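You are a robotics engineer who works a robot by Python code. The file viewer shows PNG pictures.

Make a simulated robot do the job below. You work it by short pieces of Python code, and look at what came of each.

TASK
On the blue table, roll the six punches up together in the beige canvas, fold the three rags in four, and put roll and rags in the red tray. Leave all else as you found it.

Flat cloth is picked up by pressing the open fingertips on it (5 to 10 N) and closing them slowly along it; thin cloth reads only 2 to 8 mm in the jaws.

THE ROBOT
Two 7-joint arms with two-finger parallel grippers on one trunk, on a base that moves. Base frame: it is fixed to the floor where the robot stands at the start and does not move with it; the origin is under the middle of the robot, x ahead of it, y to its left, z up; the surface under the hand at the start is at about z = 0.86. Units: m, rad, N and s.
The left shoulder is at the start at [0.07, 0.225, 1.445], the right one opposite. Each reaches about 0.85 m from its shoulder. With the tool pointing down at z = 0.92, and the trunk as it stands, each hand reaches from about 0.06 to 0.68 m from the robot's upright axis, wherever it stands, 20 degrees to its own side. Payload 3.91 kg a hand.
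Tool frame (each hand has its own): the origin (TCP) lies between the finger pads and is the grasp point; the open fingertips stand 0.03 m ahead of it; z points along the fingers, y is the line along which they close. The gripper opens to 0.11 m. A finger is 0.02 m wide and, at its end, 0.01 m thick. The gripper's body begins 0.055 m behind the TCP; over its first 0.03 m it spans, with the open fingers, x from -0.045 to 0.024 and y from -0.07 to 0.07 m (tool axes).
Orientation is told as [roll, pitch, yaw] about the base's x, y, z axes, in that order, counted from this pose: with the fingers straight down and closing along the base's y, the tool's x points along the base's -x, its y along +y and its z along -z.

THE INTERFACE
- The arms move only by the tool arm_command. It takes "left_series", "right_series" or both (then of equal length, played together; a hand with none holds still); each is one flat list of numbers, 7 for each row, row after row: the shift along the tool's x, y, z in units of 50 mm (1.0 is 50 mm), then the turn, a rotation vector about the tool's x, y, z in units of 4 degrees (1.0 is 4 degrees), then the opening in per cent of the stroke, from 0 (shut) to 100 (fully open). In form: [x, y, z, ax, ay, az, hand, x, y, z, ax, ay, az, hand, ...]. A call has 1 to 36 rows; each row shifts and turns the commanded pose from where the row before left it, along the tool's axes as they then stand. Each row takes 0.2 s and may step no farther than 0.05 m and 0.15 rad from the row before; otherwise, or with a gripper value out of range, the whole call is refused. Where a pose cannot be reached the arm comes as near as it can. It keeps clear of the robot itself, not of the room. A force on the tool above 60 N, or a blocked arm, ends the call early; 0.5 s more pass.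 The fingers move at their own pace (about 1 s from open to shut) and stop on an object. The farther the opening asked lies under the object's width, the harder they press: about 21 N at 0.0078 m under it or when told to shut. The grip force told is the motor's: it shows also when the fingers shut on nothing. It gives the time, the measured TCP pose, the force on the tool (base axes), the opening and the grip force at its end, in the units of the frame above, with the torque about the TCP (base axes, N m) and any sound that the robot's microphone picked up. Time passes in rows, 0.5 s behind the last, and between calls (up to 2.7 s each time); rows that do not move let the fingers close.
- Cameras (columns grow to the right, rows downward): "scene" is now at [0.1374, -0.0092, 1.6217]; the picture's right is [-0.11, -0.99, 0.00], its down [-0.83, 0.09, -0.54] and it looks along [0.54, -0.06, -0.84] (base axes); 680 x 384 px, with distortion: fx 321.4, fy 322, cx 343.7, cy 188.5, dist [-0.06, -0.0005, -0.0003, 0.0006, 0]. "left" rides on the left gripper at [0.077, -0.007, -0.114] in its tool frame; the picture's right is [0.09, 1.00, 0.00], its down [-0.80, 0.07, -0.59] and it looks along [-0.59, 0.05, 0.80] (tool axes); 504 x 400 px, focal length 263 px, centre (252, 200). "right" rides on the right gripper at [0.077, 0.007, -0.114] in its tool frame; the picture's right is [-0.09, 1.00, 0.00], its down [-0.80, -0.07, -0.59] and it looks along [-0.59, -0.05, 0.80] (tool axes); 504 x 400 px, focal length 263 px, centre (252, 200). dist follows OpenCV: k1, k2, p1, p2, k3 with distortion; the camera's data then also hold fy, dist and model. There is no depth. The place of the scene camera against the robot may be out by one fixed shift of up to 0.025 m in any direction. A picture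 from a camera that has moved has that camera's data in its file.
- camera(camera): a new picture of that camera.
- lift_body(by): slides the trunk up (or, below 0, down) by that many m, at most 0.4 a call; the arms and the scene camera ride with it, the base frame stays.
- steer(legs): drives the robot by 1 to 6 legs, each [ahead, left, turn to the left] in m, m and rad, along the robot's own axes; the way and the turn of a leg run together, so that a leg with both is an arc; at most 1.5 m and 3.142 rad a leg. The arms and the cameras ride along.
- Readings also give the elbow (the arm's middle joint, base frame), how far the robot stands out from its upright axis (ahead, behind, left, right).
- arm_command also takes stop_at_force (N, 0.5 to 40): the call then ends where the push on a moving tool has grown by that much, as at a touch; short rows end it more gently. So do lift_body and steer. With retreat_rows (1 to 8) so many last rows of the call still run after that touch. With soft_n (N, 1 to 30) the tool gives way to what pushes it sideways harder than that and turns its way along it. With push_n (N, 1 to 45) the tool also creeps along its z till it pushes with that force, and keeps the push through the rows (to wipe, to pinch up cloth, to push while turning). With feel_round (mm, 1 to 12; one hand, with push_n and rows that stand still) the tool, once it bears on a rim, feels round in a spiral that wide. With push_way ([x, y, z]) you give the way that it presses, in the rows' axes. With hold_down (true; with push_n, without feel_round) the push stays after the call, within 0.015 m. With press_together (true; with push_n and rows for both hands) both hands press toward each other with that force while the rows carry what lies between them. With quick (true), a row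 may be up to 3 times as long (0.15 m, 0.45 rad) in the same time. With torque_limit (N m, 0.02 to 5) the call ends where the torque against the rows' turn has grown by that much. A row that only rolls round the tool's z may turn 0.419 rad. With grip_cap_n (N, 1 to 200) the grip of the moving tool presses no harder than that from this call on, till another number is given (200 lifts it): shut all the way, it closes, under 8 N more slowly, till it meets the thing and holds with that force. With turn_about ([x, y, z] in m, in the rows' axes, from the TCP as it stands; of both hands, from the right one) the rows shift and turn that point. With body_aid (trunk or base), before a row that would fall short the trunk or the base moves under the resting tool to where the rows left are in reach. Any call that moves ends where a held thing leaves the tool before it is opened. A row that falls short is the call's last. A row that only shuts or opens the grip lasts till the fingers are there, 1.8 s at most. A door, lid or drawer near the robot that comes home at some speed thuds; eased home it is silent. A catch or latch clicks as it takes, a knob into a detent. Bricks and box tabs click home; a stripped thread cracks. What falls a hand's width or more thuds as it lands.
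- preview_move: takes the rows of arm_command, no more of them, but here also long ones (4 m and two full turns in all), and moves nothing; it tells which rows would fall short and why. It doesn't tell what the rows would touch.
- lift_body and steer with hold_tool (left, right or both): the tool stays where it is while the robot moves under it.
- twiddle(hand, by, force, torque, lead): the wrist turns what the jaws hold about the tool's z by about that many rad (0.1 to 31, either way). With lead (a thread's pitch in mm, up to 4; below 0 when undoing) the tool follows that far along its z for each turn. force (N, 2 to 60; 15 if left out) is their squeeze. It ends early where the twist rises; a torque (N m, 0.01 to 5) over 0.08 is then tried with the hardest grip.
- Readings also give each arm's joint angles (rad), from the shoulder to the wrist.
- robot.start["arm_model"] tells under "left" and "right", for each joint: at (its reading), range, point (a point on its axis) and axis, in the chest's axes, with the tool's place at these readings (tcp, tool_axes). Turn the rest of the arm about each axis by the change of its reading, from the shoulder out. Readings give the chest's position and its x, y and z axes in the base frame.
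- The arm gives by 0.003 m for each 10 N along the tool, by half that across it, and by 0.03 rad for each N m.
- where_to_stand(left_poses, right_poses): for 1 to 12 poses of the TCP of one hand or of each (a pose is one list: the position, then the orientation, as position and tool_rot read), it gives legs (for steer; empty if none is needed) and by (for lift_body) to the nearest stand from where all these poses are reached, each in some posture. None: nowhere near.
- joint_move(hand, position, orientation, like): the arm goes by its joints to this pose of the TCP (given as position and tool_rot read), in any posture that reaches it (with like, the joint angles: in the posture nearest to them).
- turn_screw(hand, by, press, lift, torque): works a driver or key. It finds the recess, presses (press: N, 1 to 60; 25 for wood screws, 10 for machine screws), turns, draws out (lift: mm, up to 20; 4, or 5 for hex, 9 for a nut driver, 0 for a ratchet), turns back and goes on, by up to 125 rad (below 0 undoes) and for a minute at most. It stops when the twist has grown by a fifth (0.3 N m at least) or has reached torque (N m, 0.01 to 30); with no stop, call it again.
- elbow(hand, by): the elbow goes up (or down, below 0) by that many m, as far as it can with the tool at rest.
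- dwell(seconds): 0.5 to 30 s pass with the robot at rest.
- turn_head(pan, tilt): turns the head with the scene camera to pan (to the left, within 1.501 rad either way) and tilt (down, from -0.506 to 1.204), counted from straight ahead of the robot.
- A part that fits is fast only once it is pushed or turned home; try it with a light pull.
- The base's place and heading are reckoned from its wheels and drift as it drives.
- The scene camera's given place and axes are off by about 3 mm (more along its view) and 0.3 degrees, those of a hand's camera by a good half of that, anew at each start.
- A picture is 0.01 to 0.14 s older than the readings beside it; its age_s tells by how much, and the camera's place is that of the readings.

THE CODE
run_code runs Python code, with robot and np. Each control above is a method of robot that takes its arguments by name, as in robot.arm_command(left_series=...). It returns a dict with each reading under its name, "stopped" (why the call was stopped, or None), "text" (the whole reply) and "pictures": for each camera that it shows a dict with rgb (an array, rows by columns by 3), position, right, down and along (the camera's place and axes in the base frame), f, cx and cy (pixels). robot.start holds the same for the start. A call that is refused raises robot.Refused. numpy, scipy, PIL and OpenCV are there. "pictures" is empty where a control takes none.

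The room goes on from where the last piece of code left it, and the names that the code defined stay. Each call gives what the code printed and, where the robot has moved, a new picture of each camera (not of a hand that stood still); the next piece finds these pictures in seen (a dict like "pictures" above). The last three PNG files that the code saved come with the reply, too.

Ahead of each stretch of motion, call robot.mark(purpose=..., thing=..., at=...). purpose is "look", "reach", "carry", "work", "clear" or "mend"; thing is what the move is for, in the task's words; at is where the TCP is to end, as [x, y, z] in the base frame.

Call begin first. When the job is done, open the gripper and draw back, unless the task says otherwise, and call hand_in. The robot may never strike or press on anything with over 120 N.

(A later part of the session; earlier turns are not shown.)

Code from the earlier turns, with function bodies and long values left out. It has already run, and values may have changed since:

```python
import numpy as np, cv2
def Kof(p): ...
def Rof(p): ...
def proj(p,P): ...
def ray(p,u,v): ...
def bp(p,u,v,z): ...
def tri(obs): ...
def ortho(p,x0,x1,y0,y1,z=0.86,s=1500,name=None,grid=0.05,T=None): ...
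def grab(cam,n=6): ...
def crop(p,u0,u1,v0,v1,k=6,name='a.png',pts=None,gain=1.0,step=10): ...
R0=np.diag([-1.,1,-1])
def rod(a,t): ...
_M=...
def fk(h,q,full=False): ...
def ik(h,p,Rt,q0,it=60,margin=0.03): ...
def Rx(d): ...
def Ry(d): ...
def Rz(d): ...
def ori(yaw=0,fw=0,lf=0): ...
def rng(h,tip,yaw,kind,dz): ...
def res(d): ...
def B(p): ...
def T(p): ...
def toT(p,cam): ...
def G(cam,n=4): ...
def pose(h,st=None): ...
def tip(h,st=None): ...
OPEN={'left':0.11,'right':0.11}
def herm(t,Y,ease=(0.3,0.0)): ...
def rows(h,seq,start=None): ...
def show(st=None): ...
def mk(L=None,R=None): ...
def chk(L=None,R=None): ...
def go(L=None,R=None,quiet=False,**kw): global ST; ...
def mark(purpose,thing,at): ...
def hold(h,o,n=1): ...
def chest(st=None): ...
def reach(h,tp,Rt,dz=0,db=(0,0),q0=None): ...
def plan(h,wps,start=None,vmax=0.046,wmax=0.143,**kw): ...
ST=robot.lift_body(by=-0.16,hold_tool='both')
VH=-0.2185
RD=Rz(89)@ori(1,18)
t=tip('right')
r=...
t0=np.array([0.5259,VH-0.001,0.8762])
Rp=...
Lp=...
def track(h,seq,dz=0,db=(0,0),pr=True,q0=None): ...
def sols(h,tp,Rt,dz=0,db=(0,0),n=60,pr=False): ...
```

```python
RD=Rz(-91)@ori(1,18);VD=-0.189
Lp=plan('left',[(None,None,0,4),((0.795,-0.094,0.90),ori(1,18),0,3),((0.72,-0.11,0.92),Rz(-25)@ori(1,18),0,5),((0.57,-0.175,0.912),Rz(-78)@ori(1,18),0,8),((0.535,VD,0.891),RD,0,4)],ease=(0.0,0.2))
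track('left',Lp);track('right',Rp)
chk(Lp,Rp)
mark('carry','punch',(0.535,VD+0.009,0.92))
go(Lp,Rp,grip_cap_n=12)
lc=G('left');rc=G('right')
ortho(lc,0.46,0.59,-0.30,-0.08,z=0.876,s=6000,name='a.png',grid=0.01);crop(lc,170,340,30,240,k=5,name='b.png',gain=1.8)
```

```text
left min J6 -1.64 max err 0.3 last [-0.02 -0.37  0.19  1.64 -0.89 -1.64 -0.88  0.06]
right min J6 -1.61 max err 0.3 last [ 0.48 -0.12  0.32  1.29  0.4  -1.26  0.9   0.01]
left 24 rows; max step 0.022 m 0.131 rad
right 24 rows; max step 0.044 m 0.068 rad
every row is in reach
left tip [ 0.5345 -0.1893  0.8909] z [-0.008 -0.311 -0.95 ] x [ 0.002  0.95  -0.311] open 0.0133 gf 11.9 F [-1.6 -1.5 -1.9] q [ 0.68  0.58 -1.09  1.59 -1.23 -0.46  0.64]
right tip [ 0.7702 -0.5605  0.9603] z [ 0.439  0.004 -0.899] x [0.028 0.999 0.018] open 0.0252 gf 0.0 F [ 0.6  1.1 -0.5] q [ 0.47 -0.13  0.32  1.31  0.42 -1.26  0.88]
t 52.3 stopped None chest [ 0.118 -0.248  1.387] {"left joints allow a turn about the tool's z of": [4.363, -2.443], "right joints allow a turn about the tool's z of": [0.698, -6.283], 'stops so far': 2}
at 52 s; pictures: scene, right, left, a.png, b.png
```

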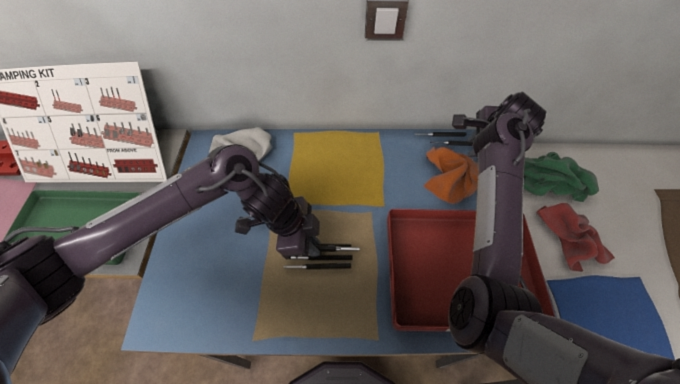

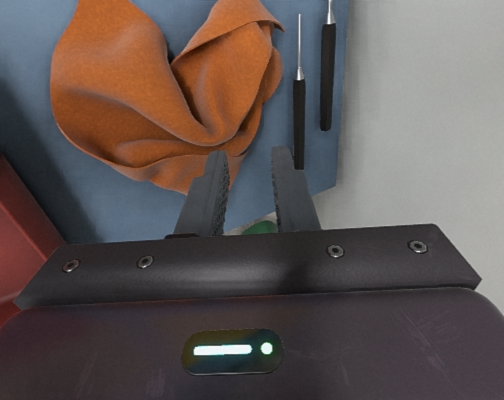

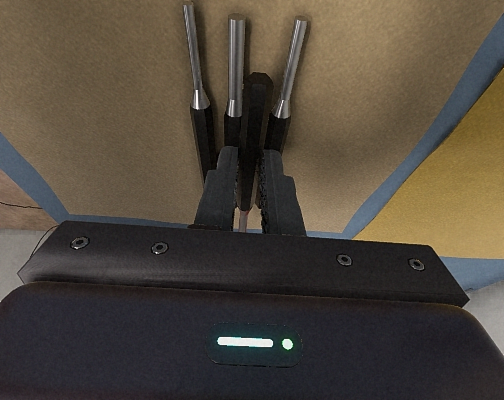

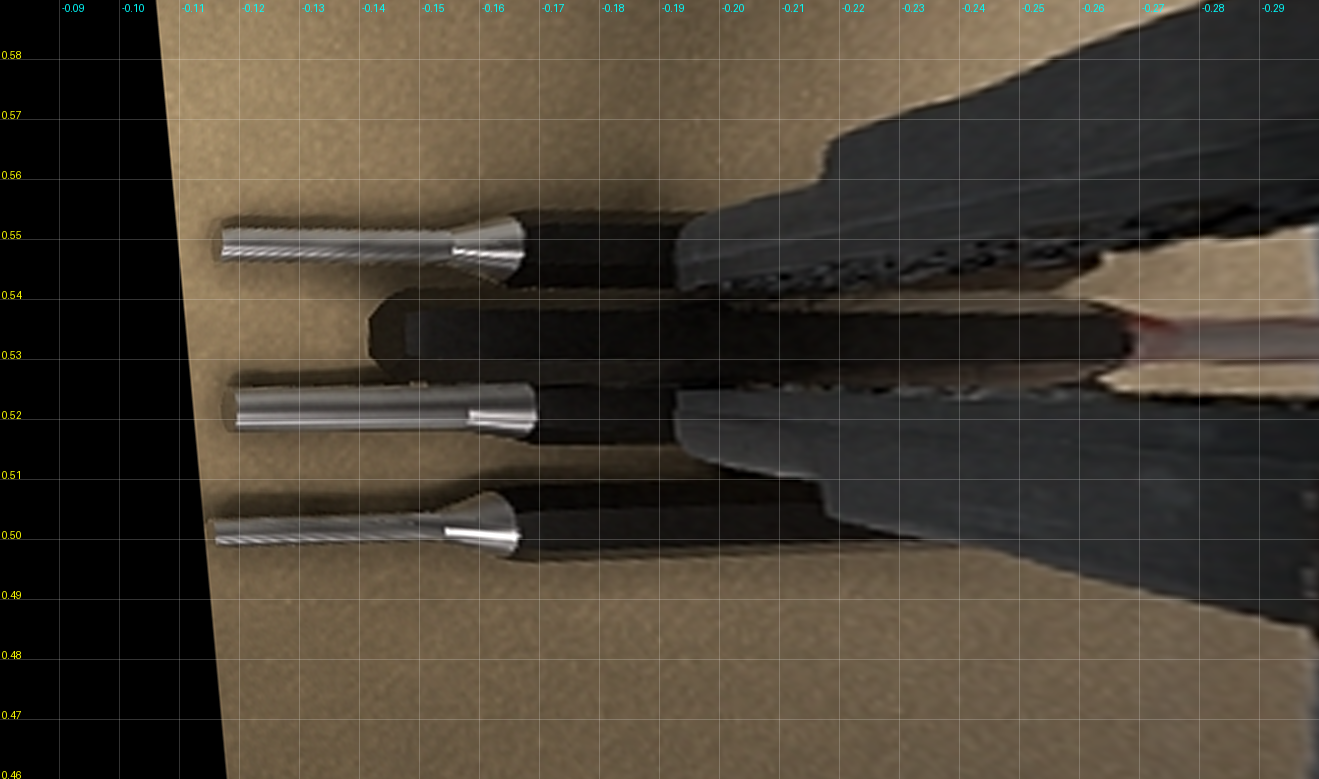

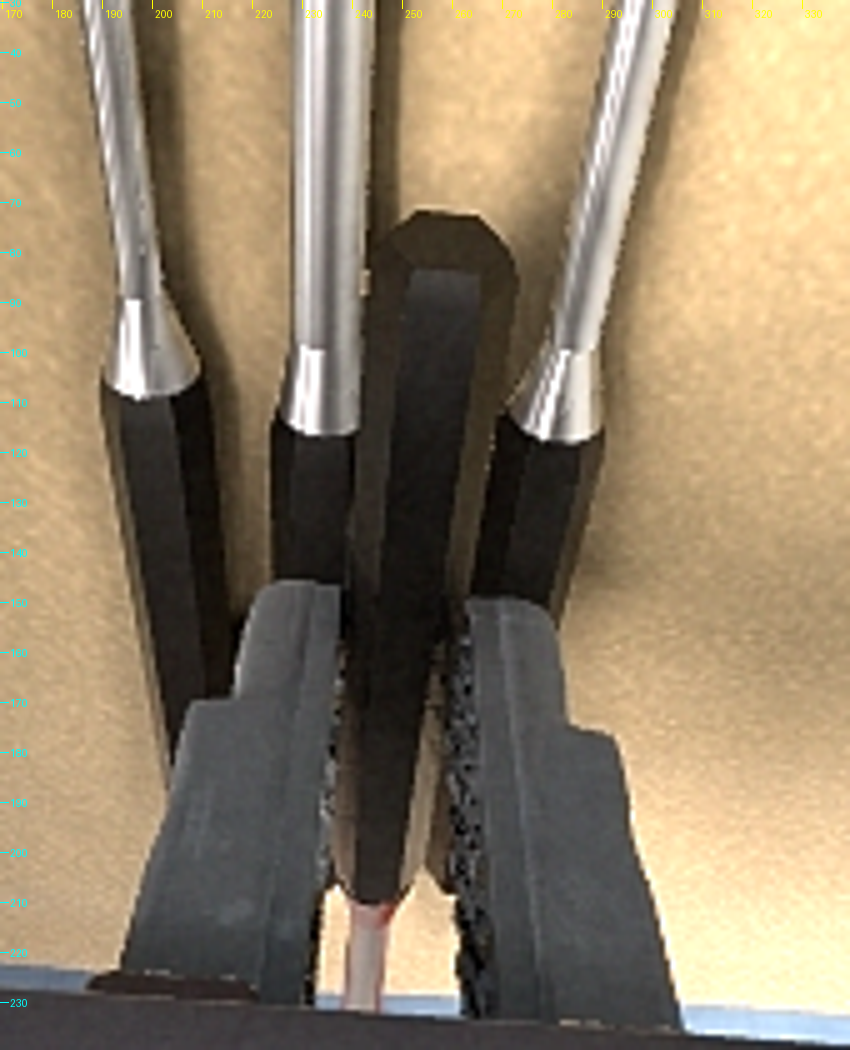

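```python
ortho(rc,0.64,0.96,-0.72,-0.42,z=0.867,s=4500,name='a.png',grid=0.01)
RO=rc
for dz in(0,-0.08,-0.11,-0.14,-0.17):
    print('dz',dz,'chest',round(chest()[0][2]+dz,3))
    for nm,tp,Rt in[('P6',(0.869,-0.595,0.868),ori(-92,24)),('P5',(0.905,-0.555,0.868),ori(-90,24)),('heap',(0.53,VH,0.88),ori(-90,24)),('heapHi',(0.56,VH-.03,0.93),ori(-90,28))]:
        s=sols('right',tp,Rt,dz=dz,n=25)
        print('  ',nm,len(s),*( [s[0].round(2),s[len(s)//2].round(2)] if len(s) else []))
```

```text
dz 0 chest 1.387
   P6 0
   P5 0
   heap 25 [ 0.06  0.01 -1.    1.58  1.   -1.21  1.58  0.21 -0.46  1.09] [ 0.25  0.25 -1.15  1.67  0.25 -1.36  2.49  0.27 -0.53  1.1 ]
   heapHi 25 [ 0.09  0.04 -0.97  1.7   1.18 -1.24  1.35  0.22 -0.47  1.09] [ 0.28  0.34 -1.08  1.81  0.21 -1.41  2.47  0.27 -0.56  1.11]
dz -0.08 chest 1.307
   P6 25 [ 0.94  0.14  0.23  0.46 -0.   -1.    1.34  0.44 -0.52  1.15] [ 1.01  0.07  0.45  0.39  0.33 -0.93  0.93  0.45 -0.5   1.16]
   P5 0
   heap 22 [ 0.25  0.16 -0.83  1.81 -0.9  -1.59 -2.97  0.27 -0.51  1.02] [ 0.29  0.26 -1.1   1.87  0.21 -1.58  2.48  0.28 -0.53  1.03]
   heapHi 16 [ 0.22  0.21 -0.76  1.96 -0.59 -1.63  2.94  0.26 -0.52  1.02] [ 0.32  0.32 -1.02  1.98  0.25 -1.62  2.38  0.29 -0.55  1.03]
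dz -0.11 chest 1.277
   P6 25 [ 0.9   0.13  0.22  0.61 -0.03 -1.11  1.39  0.43 -0.52  1.11] [ 0.98  0.03  0.43  0.55  0.4  -1.04  0.88  0.44 -0.49  1.13]
   P5 0
   heap 0
   heapHi 0
dz -0.14 chest 1.247
   P6 25 [ 0.89  0.13  0.21  0.72 -0.05 -1.2   1.4   0.43 -0.52  1.08] [ 0.98  0.02  0.39  0.64  0.46 -1.13  0.84  0.44 -0.49  1.09]
   P5 19 [ 1.17  0.1   0.15  0.24  0.05 -0.99  1.35  0.47 -0.51  1.15] [ 1.19  0.14  0.02  0.19 -0.15 -0.96  1.59  0.47 -0.52  1.16]
   heap 0
   heapHi 0
dz -0.17 chest 1.217
   P6 25 [ 0.89  0.14  0.2   0.79 -0.1  -1.28  1.47  0.43 -0.52  1.05] [ 0.98  0.01  0.35  0.71  0.52 -1.21  0.81  0.44 -0.48  1.07]
   P5 19 [ 1.1   0.1   0.13  0.44  0.02 -1.13  1.39  0.46 -0.5   1.1 ] [ 1.12  0.06  0.21  0.42  0.21 -1.11  1.19  0.46 -0.49  1.11]
   heap 0
   heapHi 0
at 52 s; pictures: a.png
```

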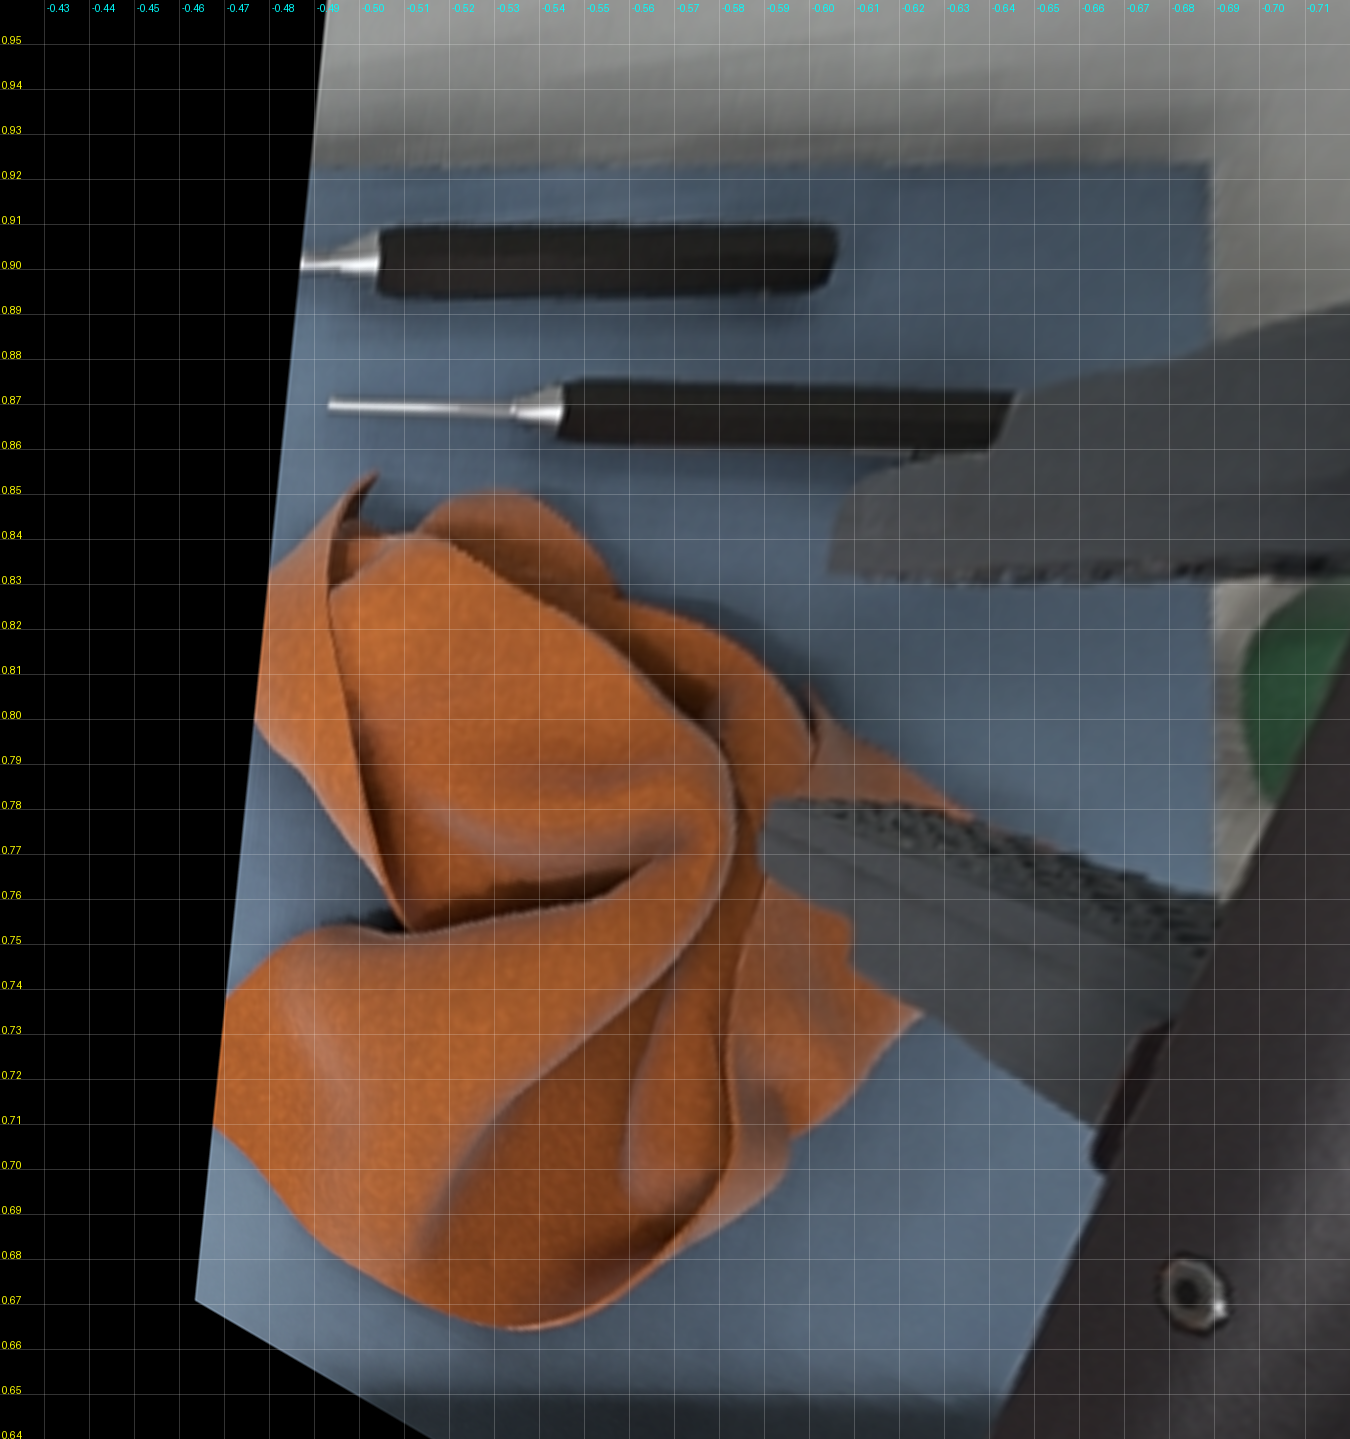

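```python
t0=np.array([0.5366,VD,0.8782])
Lp=plan('left',[(t0,RD,0,3),(t0,None,0,1),(t0,None,0.019,1),(t0+[0,0,0.0003],None,0.019,2),(t0+[0,0.009,0.03],None,0.022,2),((0.58,-0.04,1.075),Ry(-30)@RD,0.026,8)])
R6=Ry(-24)@Rz(-91.7)@R0
Rp=plan('right',[((0.856,-0.590,0.965),R6,0.024,9)])
track('left',Lp);track('right',Rp)
chk(Lp,Rp)
mark('carry','punch',t0+[0,0.009,0.029])
go(Lp,Rp)
sc=G('scene');ortho(sc,0.44,0.62,-0.34,-0.06,z=0.868,s=4000,name='b.png',grid=0.01)
```

```text
left min J6 -0.46 max err 0.3 last [ 0.58  1.3  -0.75  2.21 -0.96 -0.35  0.52  0.03]
right min J6 -1.25 max err 0.0 last [ 0.88  0.02  0.38  0.68  0.32 -1.09  0.97  0.02]
left 17 rows; max step 0.034 m 0.088 rad
right 17 rows; max step 0.013 m 0.004 rad
every row is in reach
left tip [ 0.5795 -0.0408  1.0751] z [ 0.471 -0.306 -0.827] x [ 0.148  0.952 -0.268] open 0.0251 gf 0.0 F [-0.7 -2.8 -1.9] q [ 0.7   1.34 -0.9   2.23 -0.92 -0.35  0.56]
right tip [ 0.8562 -0.589   0.9656] z [ 0.41  -0.004 -0.912] x [0.03  1.    0.009] open 0.0252 gf 0.1 F [ 1.  -0.2  0.1] q [ 0.86  0.01  0.38  0.71  0.33 -1.1   0.96]
t 56.7 stopped None chest [ 0.118 -0.248  1.389] {"left joints allow a turn about the tool's z of": [3.491, -2.443], "right joints allow a turn about the tool's z of": [4.014, -6.283], 'stops so far': 2}
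at 57 s; pictures: scene, right, left, b.png
```

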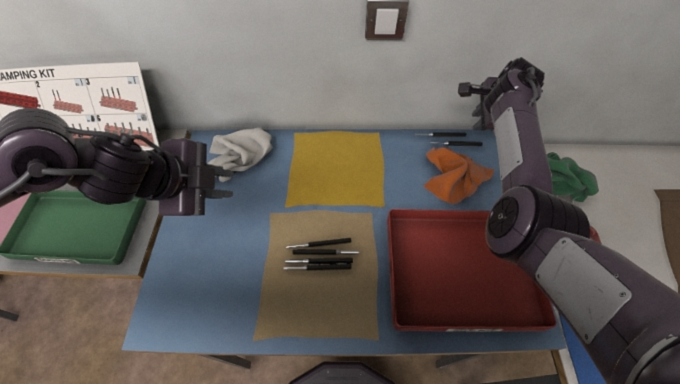

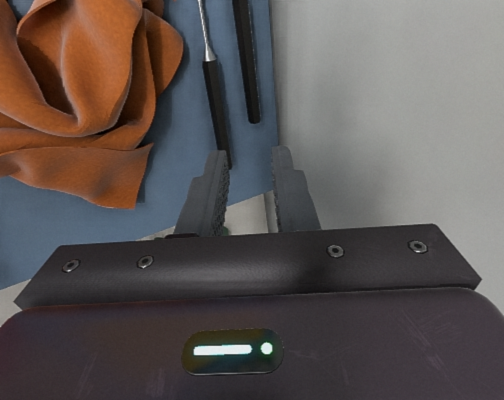

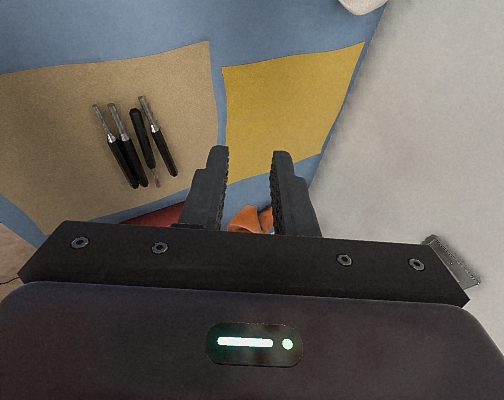

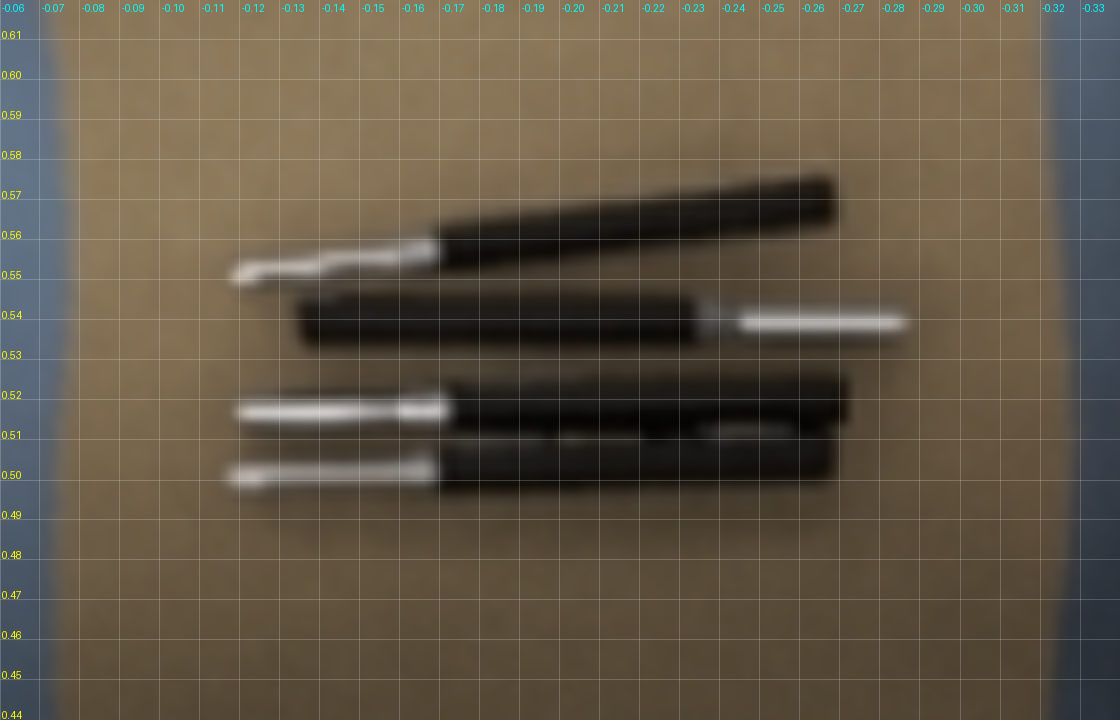

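```python
mark('reach','punch',(0.844,-0.59,0.923))
ST=robot.lift_body(by=-0.07);show()
rc=G('right');lc=G('left')
ortho(rc,0.80,0.95,-0.70,-0.48,z=0.867,s=6000,name='a.png',grid=0.01)
ortho(lc,0.44,0.68,-0.35,-0.05,z=0.868,s=4000,name='b.png',grid=0.01)
```

```text
left tip [ 0.5794 -0.0404  1.0056] z [ 0.471 -0.306 -0.827] x [ 0.148  0.952 -0.268] open 0.0251 gf 0.0 F [-0.5 -3.  -2.3] q [ 0.71  1.34 -0.91  2.23 -0.92 -0.35  0.56]
right tip [ 0.8559 -0.5889  0.8961] z [ 0.41  -0.003 -0.912] x [0.028 1.    0.009] open 0.0252 gf 0.0 F [1.3 0.9 1.4] q [ 0.85  0.02  0.37  0.72  0.31 -1.1   0.98]
t 58.2 stopped None chest [ 0.118 -0.248  1.319] {'stops so far': 2}
at 58 s; pictures: scene, right, left, a.png, b.png
```

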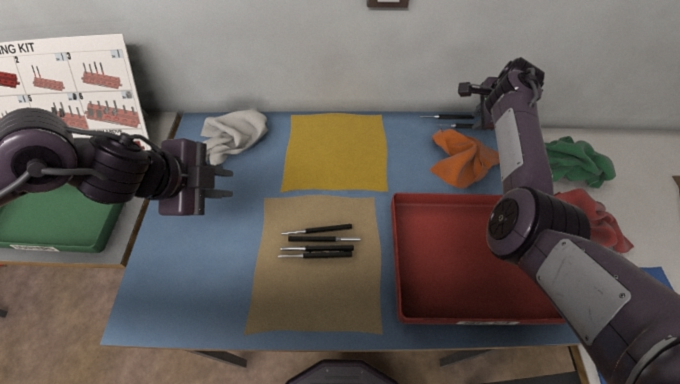

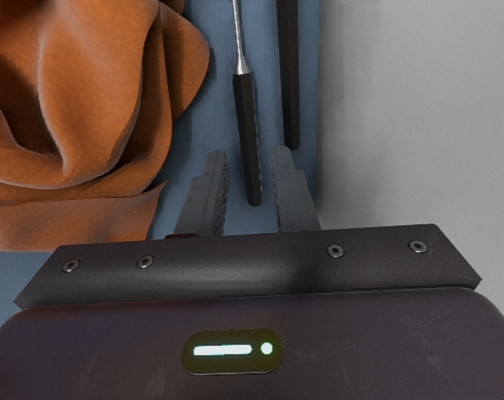

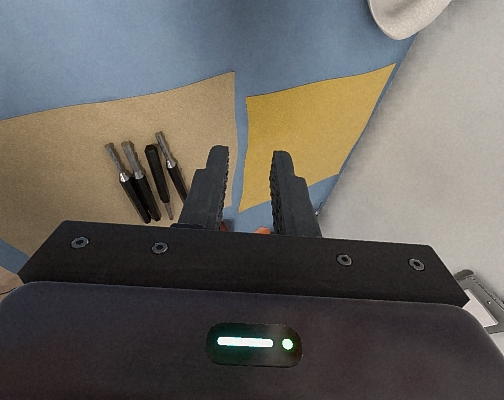

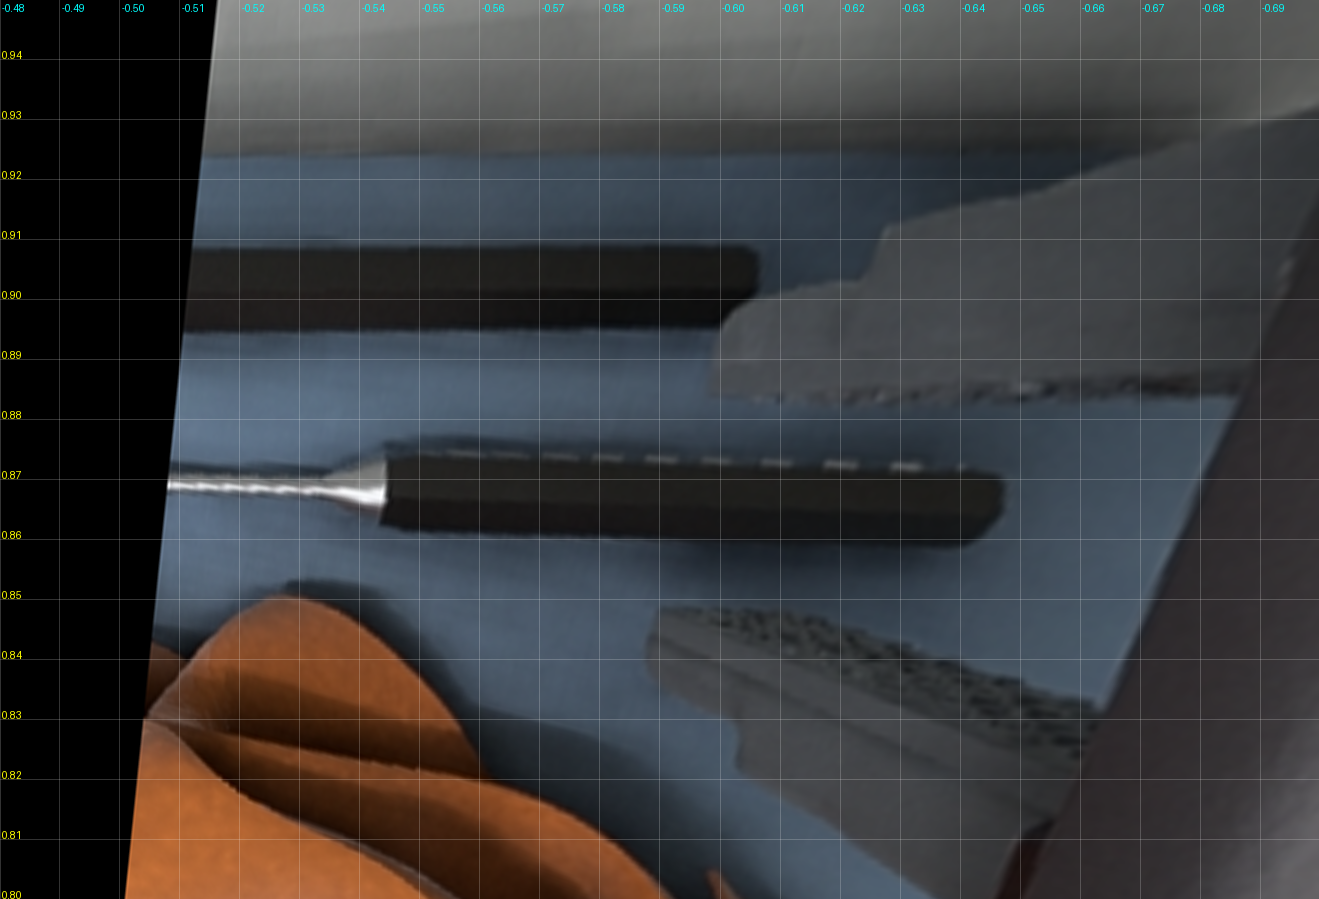

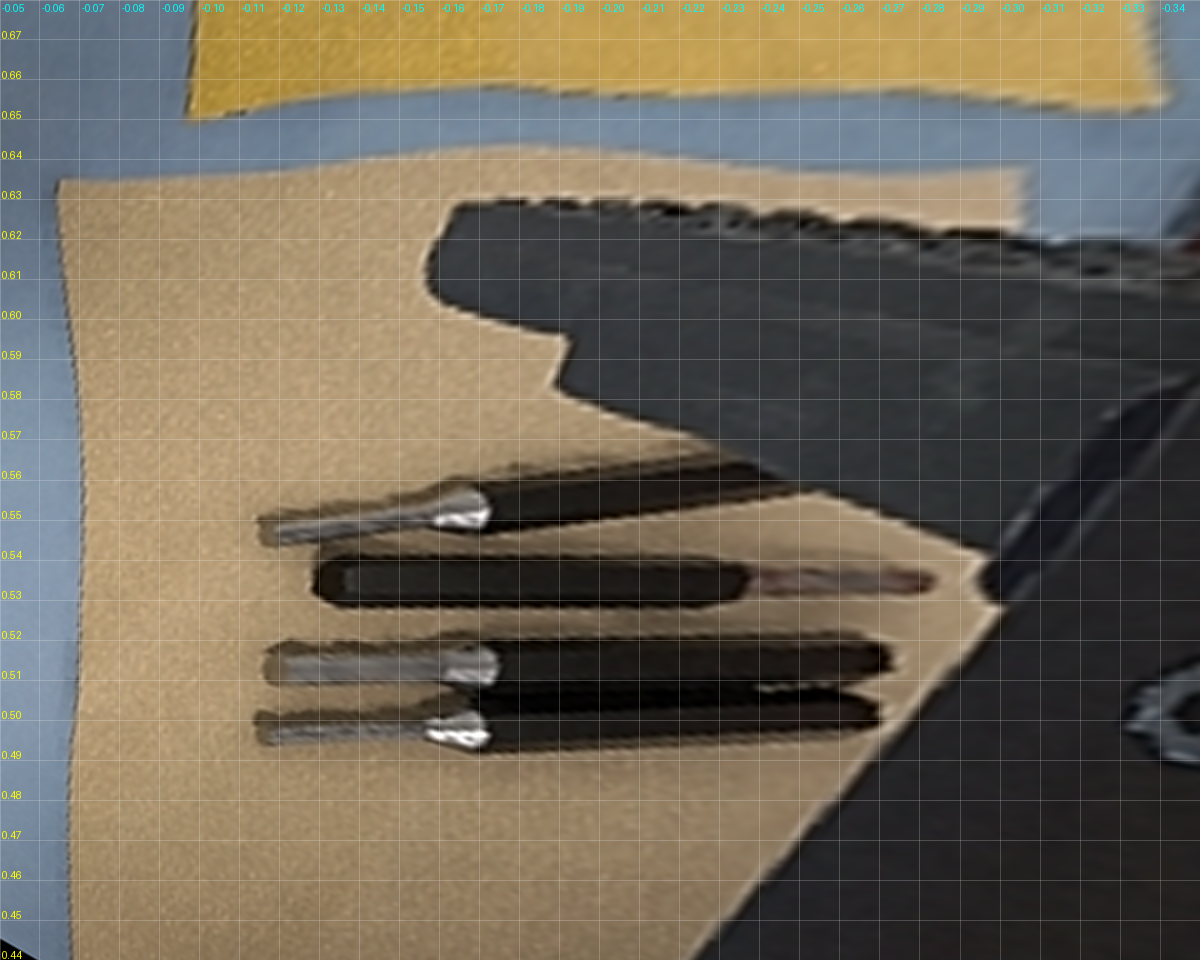

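```python
Rp=plan('right',[((0.8664,-0.589,0.8708),R6,0.022,5),((0.8669,-0.589,0.8692),None,0.016,2),((0.8671,-0.589,0.8686),None,0.0,1),(None,None,0,5)],ease=(0.6,0.1))
track('right',Rp);chk(R=Rp)
mark('reach','punch',(0.855,-0.589,0.896))
go(R=Rp,grip_cap_n=12)
rc=G('right');crop(rc,170,340,30,240,k=5,name='b.png',gain=1.8)
```

```text
right min J6 -1.07 max err 0.1 last [ 0.99  0.08  0.38  0.39  0.23 -0.93  1.05  0.07]
right 13 rows; max step 0.007 m 0.001 rad
every row is in reach
left tip [ 0.5795 -0.0405  1.0049] z [ 0.469 -0.306 -0.828] x [ 0.148  0.952 -0.268] open 0.0251 gf 0.0 F [-1.3 -3.3 -2.9] q [ 0.71  1.34 -0.91  2.23 -0.92 -0.35  0.56]
right tip [ 0.8707 -0.5901  0.8717] z [ 0.41  -0.004 -0.912] x [0.03  1.    0.009] open 0.0 gf 0.3 F [1.1 1.4 2.7] q [ 0.98  0.07  0.38  0.42  0.25 -0.94  1.04]
t 61.3 stopped stopped in row 10 (right hand): the held thing left the tool; the commanded pose is now the measured one chest [ 0.118 -0.247  1.319] {'left_mean force': [0.46, -3.12, -2.36], 'right_mean force': [1.07, 1.24, 6.63], "right joints allow a turn about the tool's z of": [2.269, -4.887], 'stops so far': 2, 'stopped in row 10 (right hand)': 'the held thing left the tool; the commanded pose is now the measured one'}
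at 61 s; pictures: scene, right, b.png
```

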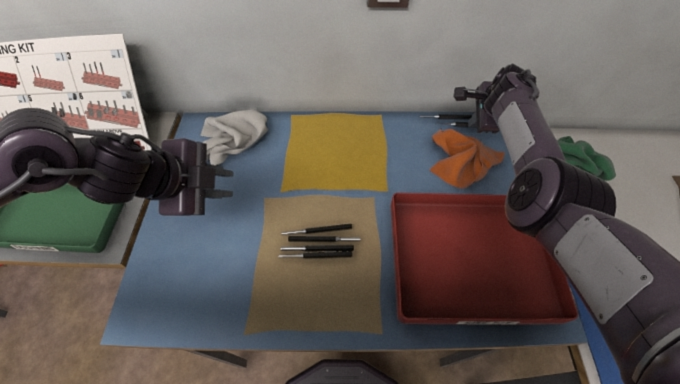

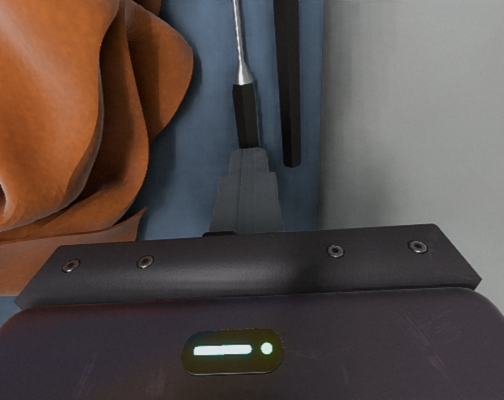

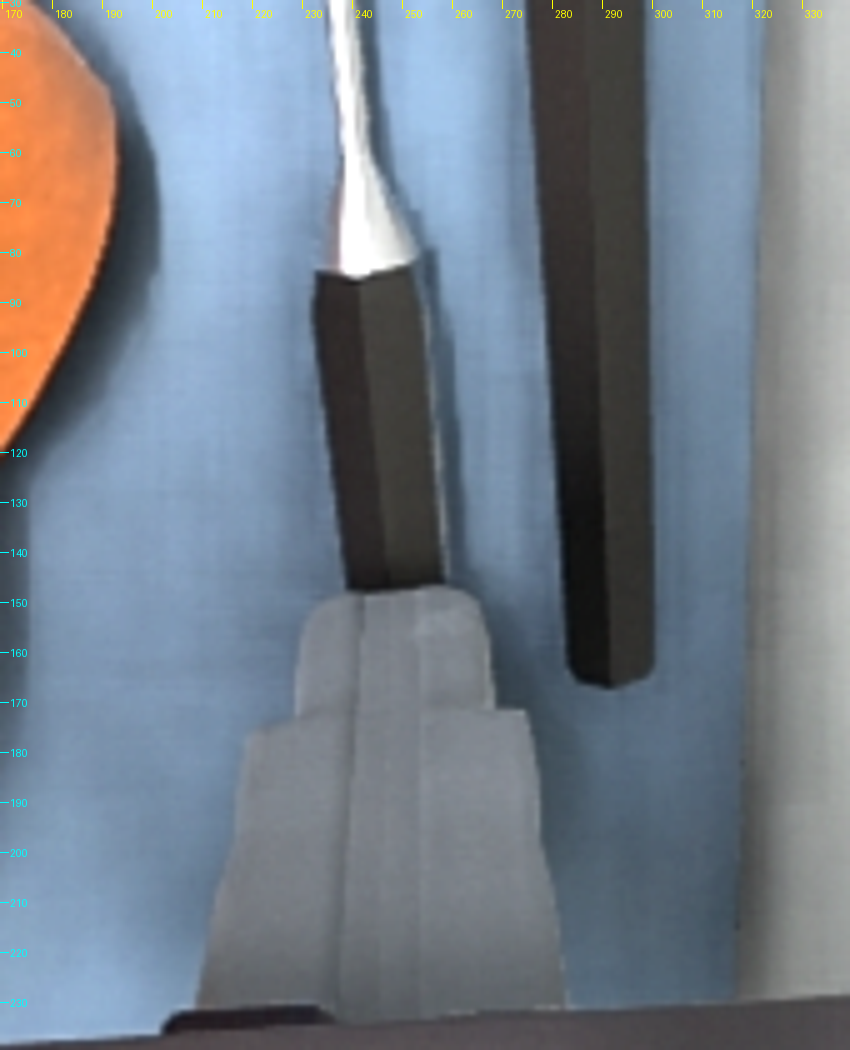

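```python
ortho(rc,0.82,0.94,-0.68,-0.50,z=0.867,s=6000,name='a.png',grid=0.01)
for db in[(0.04,-0.03),(0.04,-0.06),(0.045,-0.09)]:
  for dz in(0,0.02,0.04):
    print('db',db,'chest',round(chest()[0][2]+dz,3))
    for nm,tp,Rt in[('P6',(0.876,-0.59,0.865),ori(-92,10)),('P5',(0.902,-0.552,0.868),ori(-90,20)),('heap',(0.52,VH,0.878),ori(-90,10)),('heap20',(0.52,VH,0.90),ori(-90,20))]:
        s=sols('right',tp,Rt,dz=dz,db=db,n=12)
        print('  ',nm,len(s),*( [s[0].round(2),s[len(s)//2].round(2)] if len(s) else []))
```

```text
db (0.04, -0.03) chest 1.319
   P6 0
   P5 12 [ 0.93  0.05  0.1   0.46  0.03 -1.05  1.44  0.48 -0.52  1.16] [ 1.03 -0.03  0.36  0.33  0.42 -0.93  0.96  0.49 -0.5   1.18]
   heap 0
   heap20 0
db (0.04, -0.03) chest 1.339
   P6 0
   P5 10 [ 1.01  0.06  0.1   0.27  0.03 -0.93  1.43  0.49 -0.52  1.2 ] [ 1.1   0.03  0.27  0.13  0.24 -0.85  1.17  0.5  -0.52  1.22]
   heap 0
   heap20 9 [ 0.24  0.21 -1.11  1.87 -0.08 -1.63  2.77  0.3  -0.55  1.05] [ 0.28  0.22 -1.2   1.86  0.21 -1.64  2.57  0.31 -0.55  1.06]
db (0.04, -0.03) chest 1.359
   P6 0
   P5 0
   heap 10 [ 0.12  0.07 -0.92  1.71 -0.05 -1.61  2.55  0.27 -0.51  1.06] [ 0.14  0.08 -1.    1.7   0.25 -1.61  2.33  0.28 -0.51  1.06]
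   heap20 11 [ 0.23  0.15 -0.98  1.78 -0.75 -1.59 -2.97  0.3  -0.53  1.07] [ 0.27  0.22 -1.21  1.82  0.2  -1.58  2.59  0.31 -0.55  1.07]
db (0.04, -0.06) chest 1.319
   P6 10 [ 1.07  0.08  0.07  0.25  0.02 -1.14  1.48  0.5  -0.56  1.19] [ 1.13  0.05  0.15  0.14  0.2  -1.09  1.3   0.5  -0.55  1.21]
   P5 12 [ 0.92  0.01  0.06  0.49  0.05 -1.06  1.47  0.48 -0.54  1.15] [ 1.01 -0.08  0.31  0.37  0.43 -0.95  1.01  0.49 -0.52  1.18]
   heap 0
   heap20 0
db (0.04, -0.06) chest 1.339
   P6 0
   P5 10 [ 0.98  0.01  0.07  0.32  0.05 -0.95  1.47  0.48 -0.54  1.19] [ 1.08 -0.03  0.28  0.18  0.31 -0.85  1.14  0.5  -0.53  1.21]
   heap 0
   heap20 9 [ 0.3   0.13 -1.17  1.78 -0.02 -1.64  2.77  0.32 -0.55  1.05] [ 0.3   0.13 -1.2   1.78  0.06 -1.64  2.71  0.32 -0.55  1.06]
db (0.04, -0.06) chest 1.359
   P6 0
   P5 0
   heap 11 [ 0.17  0.01 -0.98  1.63 -0.03 -1.61  2.58  0.29 -0.52  1.06] [ 0.18  0.01 -1.04  1.62  0.26 -1.61  2.36  0.29 -0.52  1.07]
   heap20 11 [ 0.28  0.08 -1.04  1.69 -0.7  -1.6  -2.97  0.32 -0.54  1.07] [ 0.31  0.14 -1.25  1.73  0.22 -1.59  2.61  0.32 -0.55  1.08]
db (0.045, -0.09) chest 1.319
   P6 10 [ 0.97  0.03  0.05  0.43  0.05 -1.22  1.51  0.49 -0.57  1.16] [ 1.01 -0.02  0.15  0.36  0.32 -1.17  1.23  0.49 -0.56  1.18]
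   P5 12 [ 0.88 -0.03  0.02  0.56  0.08 -1.09  1.5   0.47 -0.55  1.14] [ 0.95 -0.12  0.23  0.47  0.43 -1.    1.08  0.48 -0.53  1.16]
   heap 0
   heap20 0
db (0.045, -0.09) chest 1.339
   P6 10 [ 1.07  0.03  0.05  0.19  0.04 -1.08  1.52  0.5  -0.57  1.21] [ 1.11  0.02  0.09  0.12  0.12 -1.05  1.43  0.51 -0.57  1.22]
   P5 10 [ 0.92 -0.03  0.03  0.43  0.08 -1.    1.5   0.48 -0.55  1.17] [ 1.   -0.1   0.26  0.32  0.39 -0.9   1.11  0.49 -0.54  1.19]
   heap 0
   heap20 0
db (0.045, -0.09) chest 1.359
   P6 0
   P5 10 [ 1.06 -0.02 -0.    0.12  0.01 -0.83  1.57  0.5  -0.56  1.23] [ 1.06 -0.02  0.01  0.12  0.03 -0.83  1.55  0.5  -0.56  1.23]
   heap 12 [ 0.21 -0.05 -1.03  1.55 -0.02 -1.61  2.62  0.3  -0.53  1.07] [ 0.22 -0.06 -1.1   1.54  0.28 -1.61  2.39  0.3  -0.53  1.07]
   heap20 11 [ 0.33  0.05 -1.23  1.66 -0.08 -1.6   2.88  0.33 -0.56  1.08] [ 0.34  0.05 -1.29  1.65  0.22 -1.6   2.65  0.34 -0.56  1.08]
at 61 s; pictures: a.png
```

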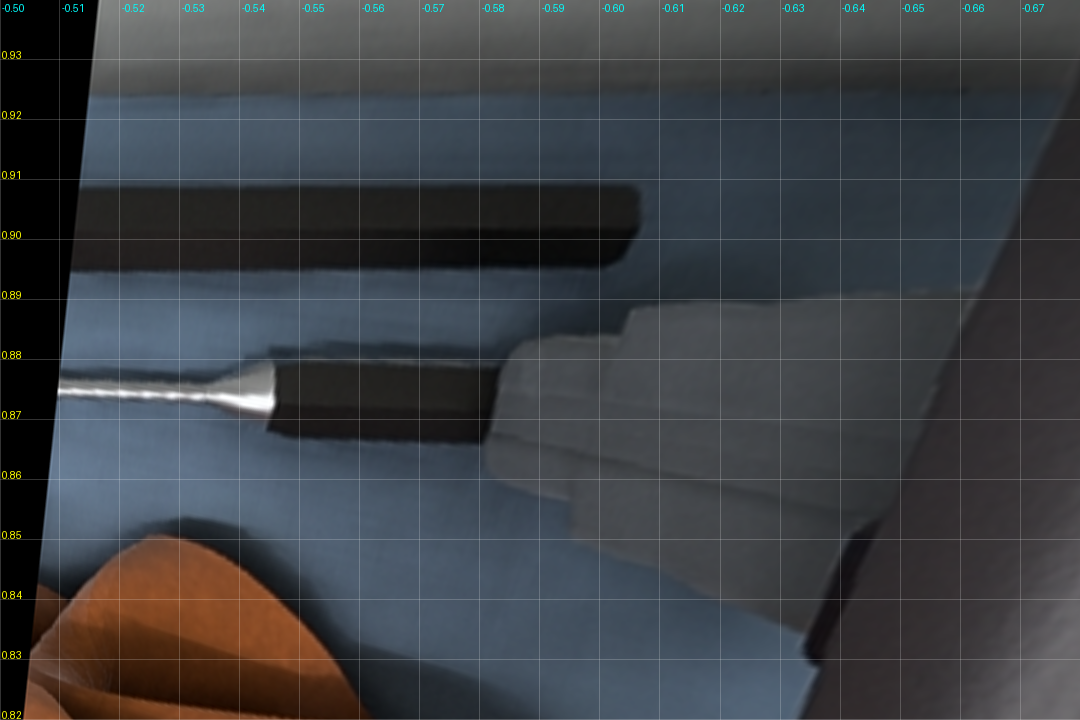

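```python
dzup=1.445-chest()[0][2]
for db in[(0,0),(0.04,-0.04)]:
  for h,v,yaw,sl in[('left',-0.21,-90,0),('left',-0.19,-90,-20),('right',-0.24,90,20)]:
    print('db',db,h,sl)
    for th in(-40,-25,-10,0,30,60):
        Rt=Ry(-th)@Rx(sl)@Rz(yaw)@R0
        s=sols(h,(0.52,v,0.866),Rt,dz=dzup,db=db,n=24)
        print('   ',th,len(s),*( [s[0].round(2),s[-1].round(2)] if len(s) else []))
```

```text
db (0, 0) left 0
    -40 13 [ 0.77 -0.25 -0.01  0.16 -0.34 -1.64 -0.98  0.4  -0.1   1.25] [ 0.83 -0.25 -0.01  0.06 -0.32 -1.59 -1.    0.41 -0.1   1.26]
    -25 21 [ 0.51 -0.2  -0.07  0.65 -1.1  -1.64 -0.28  0.34 -0.08  1.2 ] [ 1.04 -0.19 -1.93  0.38 -1.35  0.28  0.61  0.43 -0.1   1.29]
    -10 21 [ 0.11 -0.12 -0.39  1.28  0.   -1.59 -1.16  0.23 -0.07  1.15] [ 1.03  0.16 -1.74  1.06 -1.19 -0.21  0.89  0.44  0.01  1.29]
    0 21 [ 0.03 -0.02 -0.52  1.43  0.08 -1.46 -1.13  0.21 -0.04  1.15] [ 0.98  0.26 -1.71  1.27 -1.1  -0.45  0.94  0.43  0.04  1.28]
    30 22 [-0.15  0.14 -0.81  1.57  0.64 -0.88 -1.36  0.15  0.    1.15] [ 0.99  0.35 -2.04  1.59 -0.52 -1.01  0.9   0.42  0.06  1.28]
    60 21 [-0.1   0.21 -1.15  1.31  0.98 -0.28 -1.11  0.16  0.02  1.15] [ 0.78  0.12 -2.54  1.28  1.08 -1.29 -0.07  0.38  0.    1.22]
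db (0, 0) left -20
    -40 21 [ 0.67 -0.12  0.38  0.28 -0.83 -1.64 -0.7   0.38 -0.05  1.22] [ 1.07 -0.09 -2.54  0.41 -0.76  1.23  1.03  0.44 -0.06  1.29]
    -25 24 [ 0.41 -0.2   0.38  0.77 -1.23 -1.64 -0.45  0.32 -0.08  1.18] [ 1.26 -0.34  2.53  0.85  1.1   0.37  2.55  0.45 -0.11  1.34]
    -10 21 [ 0.18 -0.13  0.13  1.15 -1.26 -1.38 -0.39  0.26 -0.06  1.16] [ 1.01  0.47 -1.76  1.27 -0.87  0.03  0.76  0.42  0.1   1.29]
    0 21 [ 0.01 -0.05 -0.03  1.38 -1.03 -1.22 -0.54  0.21 -0.04  1.15] [ 0.97  0.57 -1.76  1.45 -0.72 -0.18  0.72  0.4   0.12  1.29]
    30 20 [-0.36  0.1  -0.28  1.68 -0.24 -0.7  -1.16  0.1   0.    1.16] [ 1.11  0.55 -2.33  1.68  0.13 -0.62  0.55  0.41  0.12  1.32]
    60 20 [-0.41  0.23 -0.51  1.51  0.15  0.04 -1.31  0.08  0.04  1.17] [ 0.8   0.36 -2.53  1.36  1.12 -0.75 -0.08  0.38  0.07  1.23]
db (0, 0) right 20
    -40 14 [ 0.62 -0.27  0.32  0.39 -0.43 -1.64 -0.98  0.37 -0.4   1.22] [ 0.79 -0.19  0.28  0.06 -0.6  -1.47 -0.82  0.41 -0.42  1.25]
    -25 18 [ 0.28 -0.35  0.17  0.97 -0.42 -1.64 -1.06  0.28 -0.37  1.18] [ 1.05  0.07 -1.86  0.74 -1.06  0.41  0.78  0.44 -0.47  1.29]
    -10 21 [ 0.2  -0.15 -0.08  1.11 -1.11 -1.3  -0.34  0.26 -0.43  1.16] [ 1.01  0.3  -1.77  1.18 -0.88  0.    0.84  0.43 -0.54  1.29]
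    0 21 [ 0.07 -0.04 -0.25  1.33 -0.9  -1.16 -0.44  0.22 -0.46  1.15] [ 0.97  0.4  -1.76  1.36 -0.74 -0.22  0.8   0.42 -0.57  1.28]
    30 22 [-0.21  0.18 -0.6   1.61 -0.03 -0.71 -1.    0.14 -0.52  1.15] [ 1.11  0.36 -2.31  1.61  0.02 -0.7   0.72  0.44 -0.56  1.31]
    60 22 [-0.15  0.3  -0.99  1.4   0.53 -0.08 -1.06  0.15 -0.55  1.16] [ 0.8   0.19 -2.54  1.29  1.05 -0.88 -0.02  0.39 -0.52  1.23]
db (0.04, -0.04) left 0
    -40 13 [ 0.72 -0.13  0.04  0.18 -1.19 -1.64 -0.26  0.43 -0.1   1.23] [ 0.78 -0.13 -0.04  0.08 -1.19 -1.55 -0.25  0.45 -0.1   1.25]
    -25 8 [ 0.92  0.16 -1.52  0.85 -1.44 -0.17  0.67  0.46 -0.03  1.26] [ 1.04  0.15 -1.8   0.92 -1.32  0.07  0.79  0.48 -0.04  1.29]
    -10 21 [-0.05 -0.05 -0.35  1.49 -0.06 -1.62 -1.17  0.23 -0.08  1.14] [ 0.99  0.35 -1.74  1.32 -1.18 -0.29  0.94  0.46  0.02  1.28]
    0 21 [-0.13  0.02 -0.51  1.59  0.41 -1.45 -1.48  0.2  -0.07  1.15] [ 0.94  0.43 -1.72  1.49 -1.08 -0.52  0.96  0.45  0.05  1.28]
    30 22 [-0.35  0.18 -0.69  1.72  0.62 -0.8  -1.45  0.13 -0.02  1.16] [ 1.04  0.44 -2.2   1.74 -0.39 -1.06  0.91  0.46  0.05  1.29]
    60 18 [-0.13  0.36 -1.26  1.41  1.06 -0.29 -1.04  0.19  0.03  1.16] [-0.68 -0.32 -0.14  1.54  0.09  0.17 -1.89  0.06 -0.16  1.21]
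db (0.04, -0.04) left -20
    -40 21 [ 0.63 -0.03  0.42  0.25 -1.39 -1.64 -0.25  0.42 -0.06  1.21] [ 1.03  0.08 -2.09  0.51 -1.25  0.82  0.55  0.48 -0.06  1.28]
    -25 13 [ 0.65  0.38 -1.01  0.96 -1.44 -0.26  0.39  0.4   0.03  1.22] [ 1.32 -0.37  2.54  1.13  1.06  0.27  2.36  0.5  -0.16  1.36]
    -10 21 [ 0.06 -0.22  0.35  1.31 -1.41 -1.52 -0.46  0.26 -0.12  1.15] [ 0.96  0.64 -1.74  1.46 -0.85 -0.04  0.73  0.43  0.1   1.3 ]
    0 20 [-0.1   0.03  0.02  1.51 -1.21 -1.16 -0.42  0.21 -0.05  1.14] [ 0.91  0.73 -1.75  1.61 -0.68 -0.23  0.66  0.41  0.12  1.3 ]
    30 21 [-0.47  0.26 -0.27  1.78 -0.3  -0.62 -1.03  0.11  0.01  1.18] [ 1.05  0.71 -2.36  1.78  0.28 -0.61  0.36  0.42  0.12  1.31]
    60 20 [-0.58  0.23 -0.35  1.59  0.02  0.11 -1.37  0.08 -0.    1.19] [ 0.72  0.46 -2.53  1.42  1.25 -0.66 -0.2   0.39  0.06  1.23]
db (0.04, -0.04) right 20
    -40 21 [ 0.51 -0.33  0.29  0.5  -0.74 -1.64 -0.64  0.38 -0.42  1.2 ] [ 0.98 -0.29 -2.41  0.3  -0.92  1.1   1.01  0.45 -0.41  1.28]
    -25 21 [ 0.2  -0.37  0.12  1.   -0.76 -1.6  -0.69  0.3  -0.41  1.17] [ 1.    0.08 -1.81  0.9  -1.02  0.28  0.89  0.48 -0.52  1.28]
    -10 21 [ 0.11 -0.14 -0.23  1.2  -1.07 -1.26 -0.24  0.28 -0.46  1.15] [ 0.96  0.26 -1.76  1.26 -0.86 -0.1   0.92  0.46 -0.57  1.27]
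    0 21 [ 0.02  0.01 -0.45  1.4  -0.84 -1.12 -0.31  0.25 -0.51  1.15] [ 0.92  0.34 -1.76  1.42 -0.74 -0.33  0.87  0.45 -0.59  1.27]
    30 22 [-0.16  0.25 -0.87  1.62  0.16 -0.71 -0.9   0.19 -0.57  1.15] [ 1.13  0.18 -2.4   1.62 -0.02 -0.82  0.9   0.49 -0.55  1.31]
    60 20 [-0.08  0.27 -1.26  1.35  0.75 -0.14 -0.99  0.21 -0.57  1.15] [ 0.7   0.1  -2.52  1.25  1.13 -0.94 -0.13  0.4  -0.53  1.2 ]
at 61 s; pictures: none, as the robot has not moved
```

```python
OPEN['right']=0.0
Rp=plan('right',[((0.866,-0.59,0.885),None,0.012,2),((0.862,-0.59,0.925),Ry(-22)@Rz(-91.7)@R0,0.025,3)])
track('right',Rp);chk(R=Rp)
mark('mend','punch',(0.851,-0.59,0.953))
go(R=Rp)
ST=robot.steer(legs=[[0.04,-0.04,0.0]],hold_tool='right');show()
ST=robot.lift_body(by=-0.03);show()
print(ST['robot x, y, heading'],T([*ST['robot x, y, heading'][:2],0]))
rc=G('right');sc=G('scene')
ortho(rc,0.80,0.95,-0.70,-0.48,z=0.867,s=6000,name='a.png',grid=0.01)
ortho(sc,0.28,1.0,-0.75,0.25,s=1500,name='b.png')
```

```text
right min J6 -1.16 max err 0.2 last [ 0.94  0.04  0.33  0.64  0.34 -1.16  0.99  0.22]
right 5 rows; max step 0.016 m 0.016 rad
every row is in reach
left tip [ 0.5795 -0.0406  1.0049] z [ 0.47  -0.304 -0.829] x [ 0.146  0.953 -0.267] open 0.0251 gf 0.0 F [-0.6 -2.5 -2.3] q [ 0.71  1.34 -0.91  2.23 -0.92 -0.35  0.56]
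right tip [ 0.861  -0.5895  0.9245] z [ 0.379 -0.001 -0.925] x [0.031 0.999 0.012] open 0.0251 gf 0.1 F [ 1.2 -0.   0.4] q [ 0.91  0.03  0.33  0.7   0.36 -1.18  0.97]
t 62.8 stopped None chest [ 0.118 -0.248  1.319] {"right joints allow a turn about the tool's z of": [2.967, -5.585], 'stops so far': 2}
left tip [ 0.6194 -0.08    1.0048] z [ 0.47  -0.304 -0.829] x [ 0.146  0.953 -0.267] open 0.0251 gf 0.1 F [-1.3 -0.4 -2.1] q [ 0.71  1.34 -0.91  2.23 -0.92 -0.35  0.56]
right tip [ 0.8598 -0.5892  0.9251] z [ 0.373 -0.002 -0.928] x [0.03  0.999 0.01 ] open 0.0251 gf 0.0 F [ 0.8 -0.1  0.4] q [ 0.7  -0.05  0.22  1.04  0.49 -1.31  0.93]
t 64.9 stopped None chest [ 0.158 -0.287  1.319] {'stops so far': 2}
left tip [ 0.619  -0.0805  0.9756] z [ 0.471 -0.306 -0.827] x [ 0.148  0.952 -0.268] open 0.0251 gf 0.0 F [-1.5 -1.8 -1.7] q [ 0.7   1.33 -0.9   2.23 -0.92 -0.35  0.56]
right tip [ 0.8595 -0.5891  0.8957] z [ 0.373 -0.002 -0.928] x [0.03  0.999 0.01 ] open 0.0251 gf 0.0 F [ 1.3 -0.6  0.7] q [ 0.7  -0.05  0.22  1.04  0.48 -1.32  0.94]
t 66.0 stopped None chest [ 0.157 -0.287  1.289] {'stops so far': 2}
[0.239, -0.2211, 0.354] [ 0.14846037 -0.28976841  0.        ]
at 66 s; pictures: scene, right, left, a.png, b.png
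```

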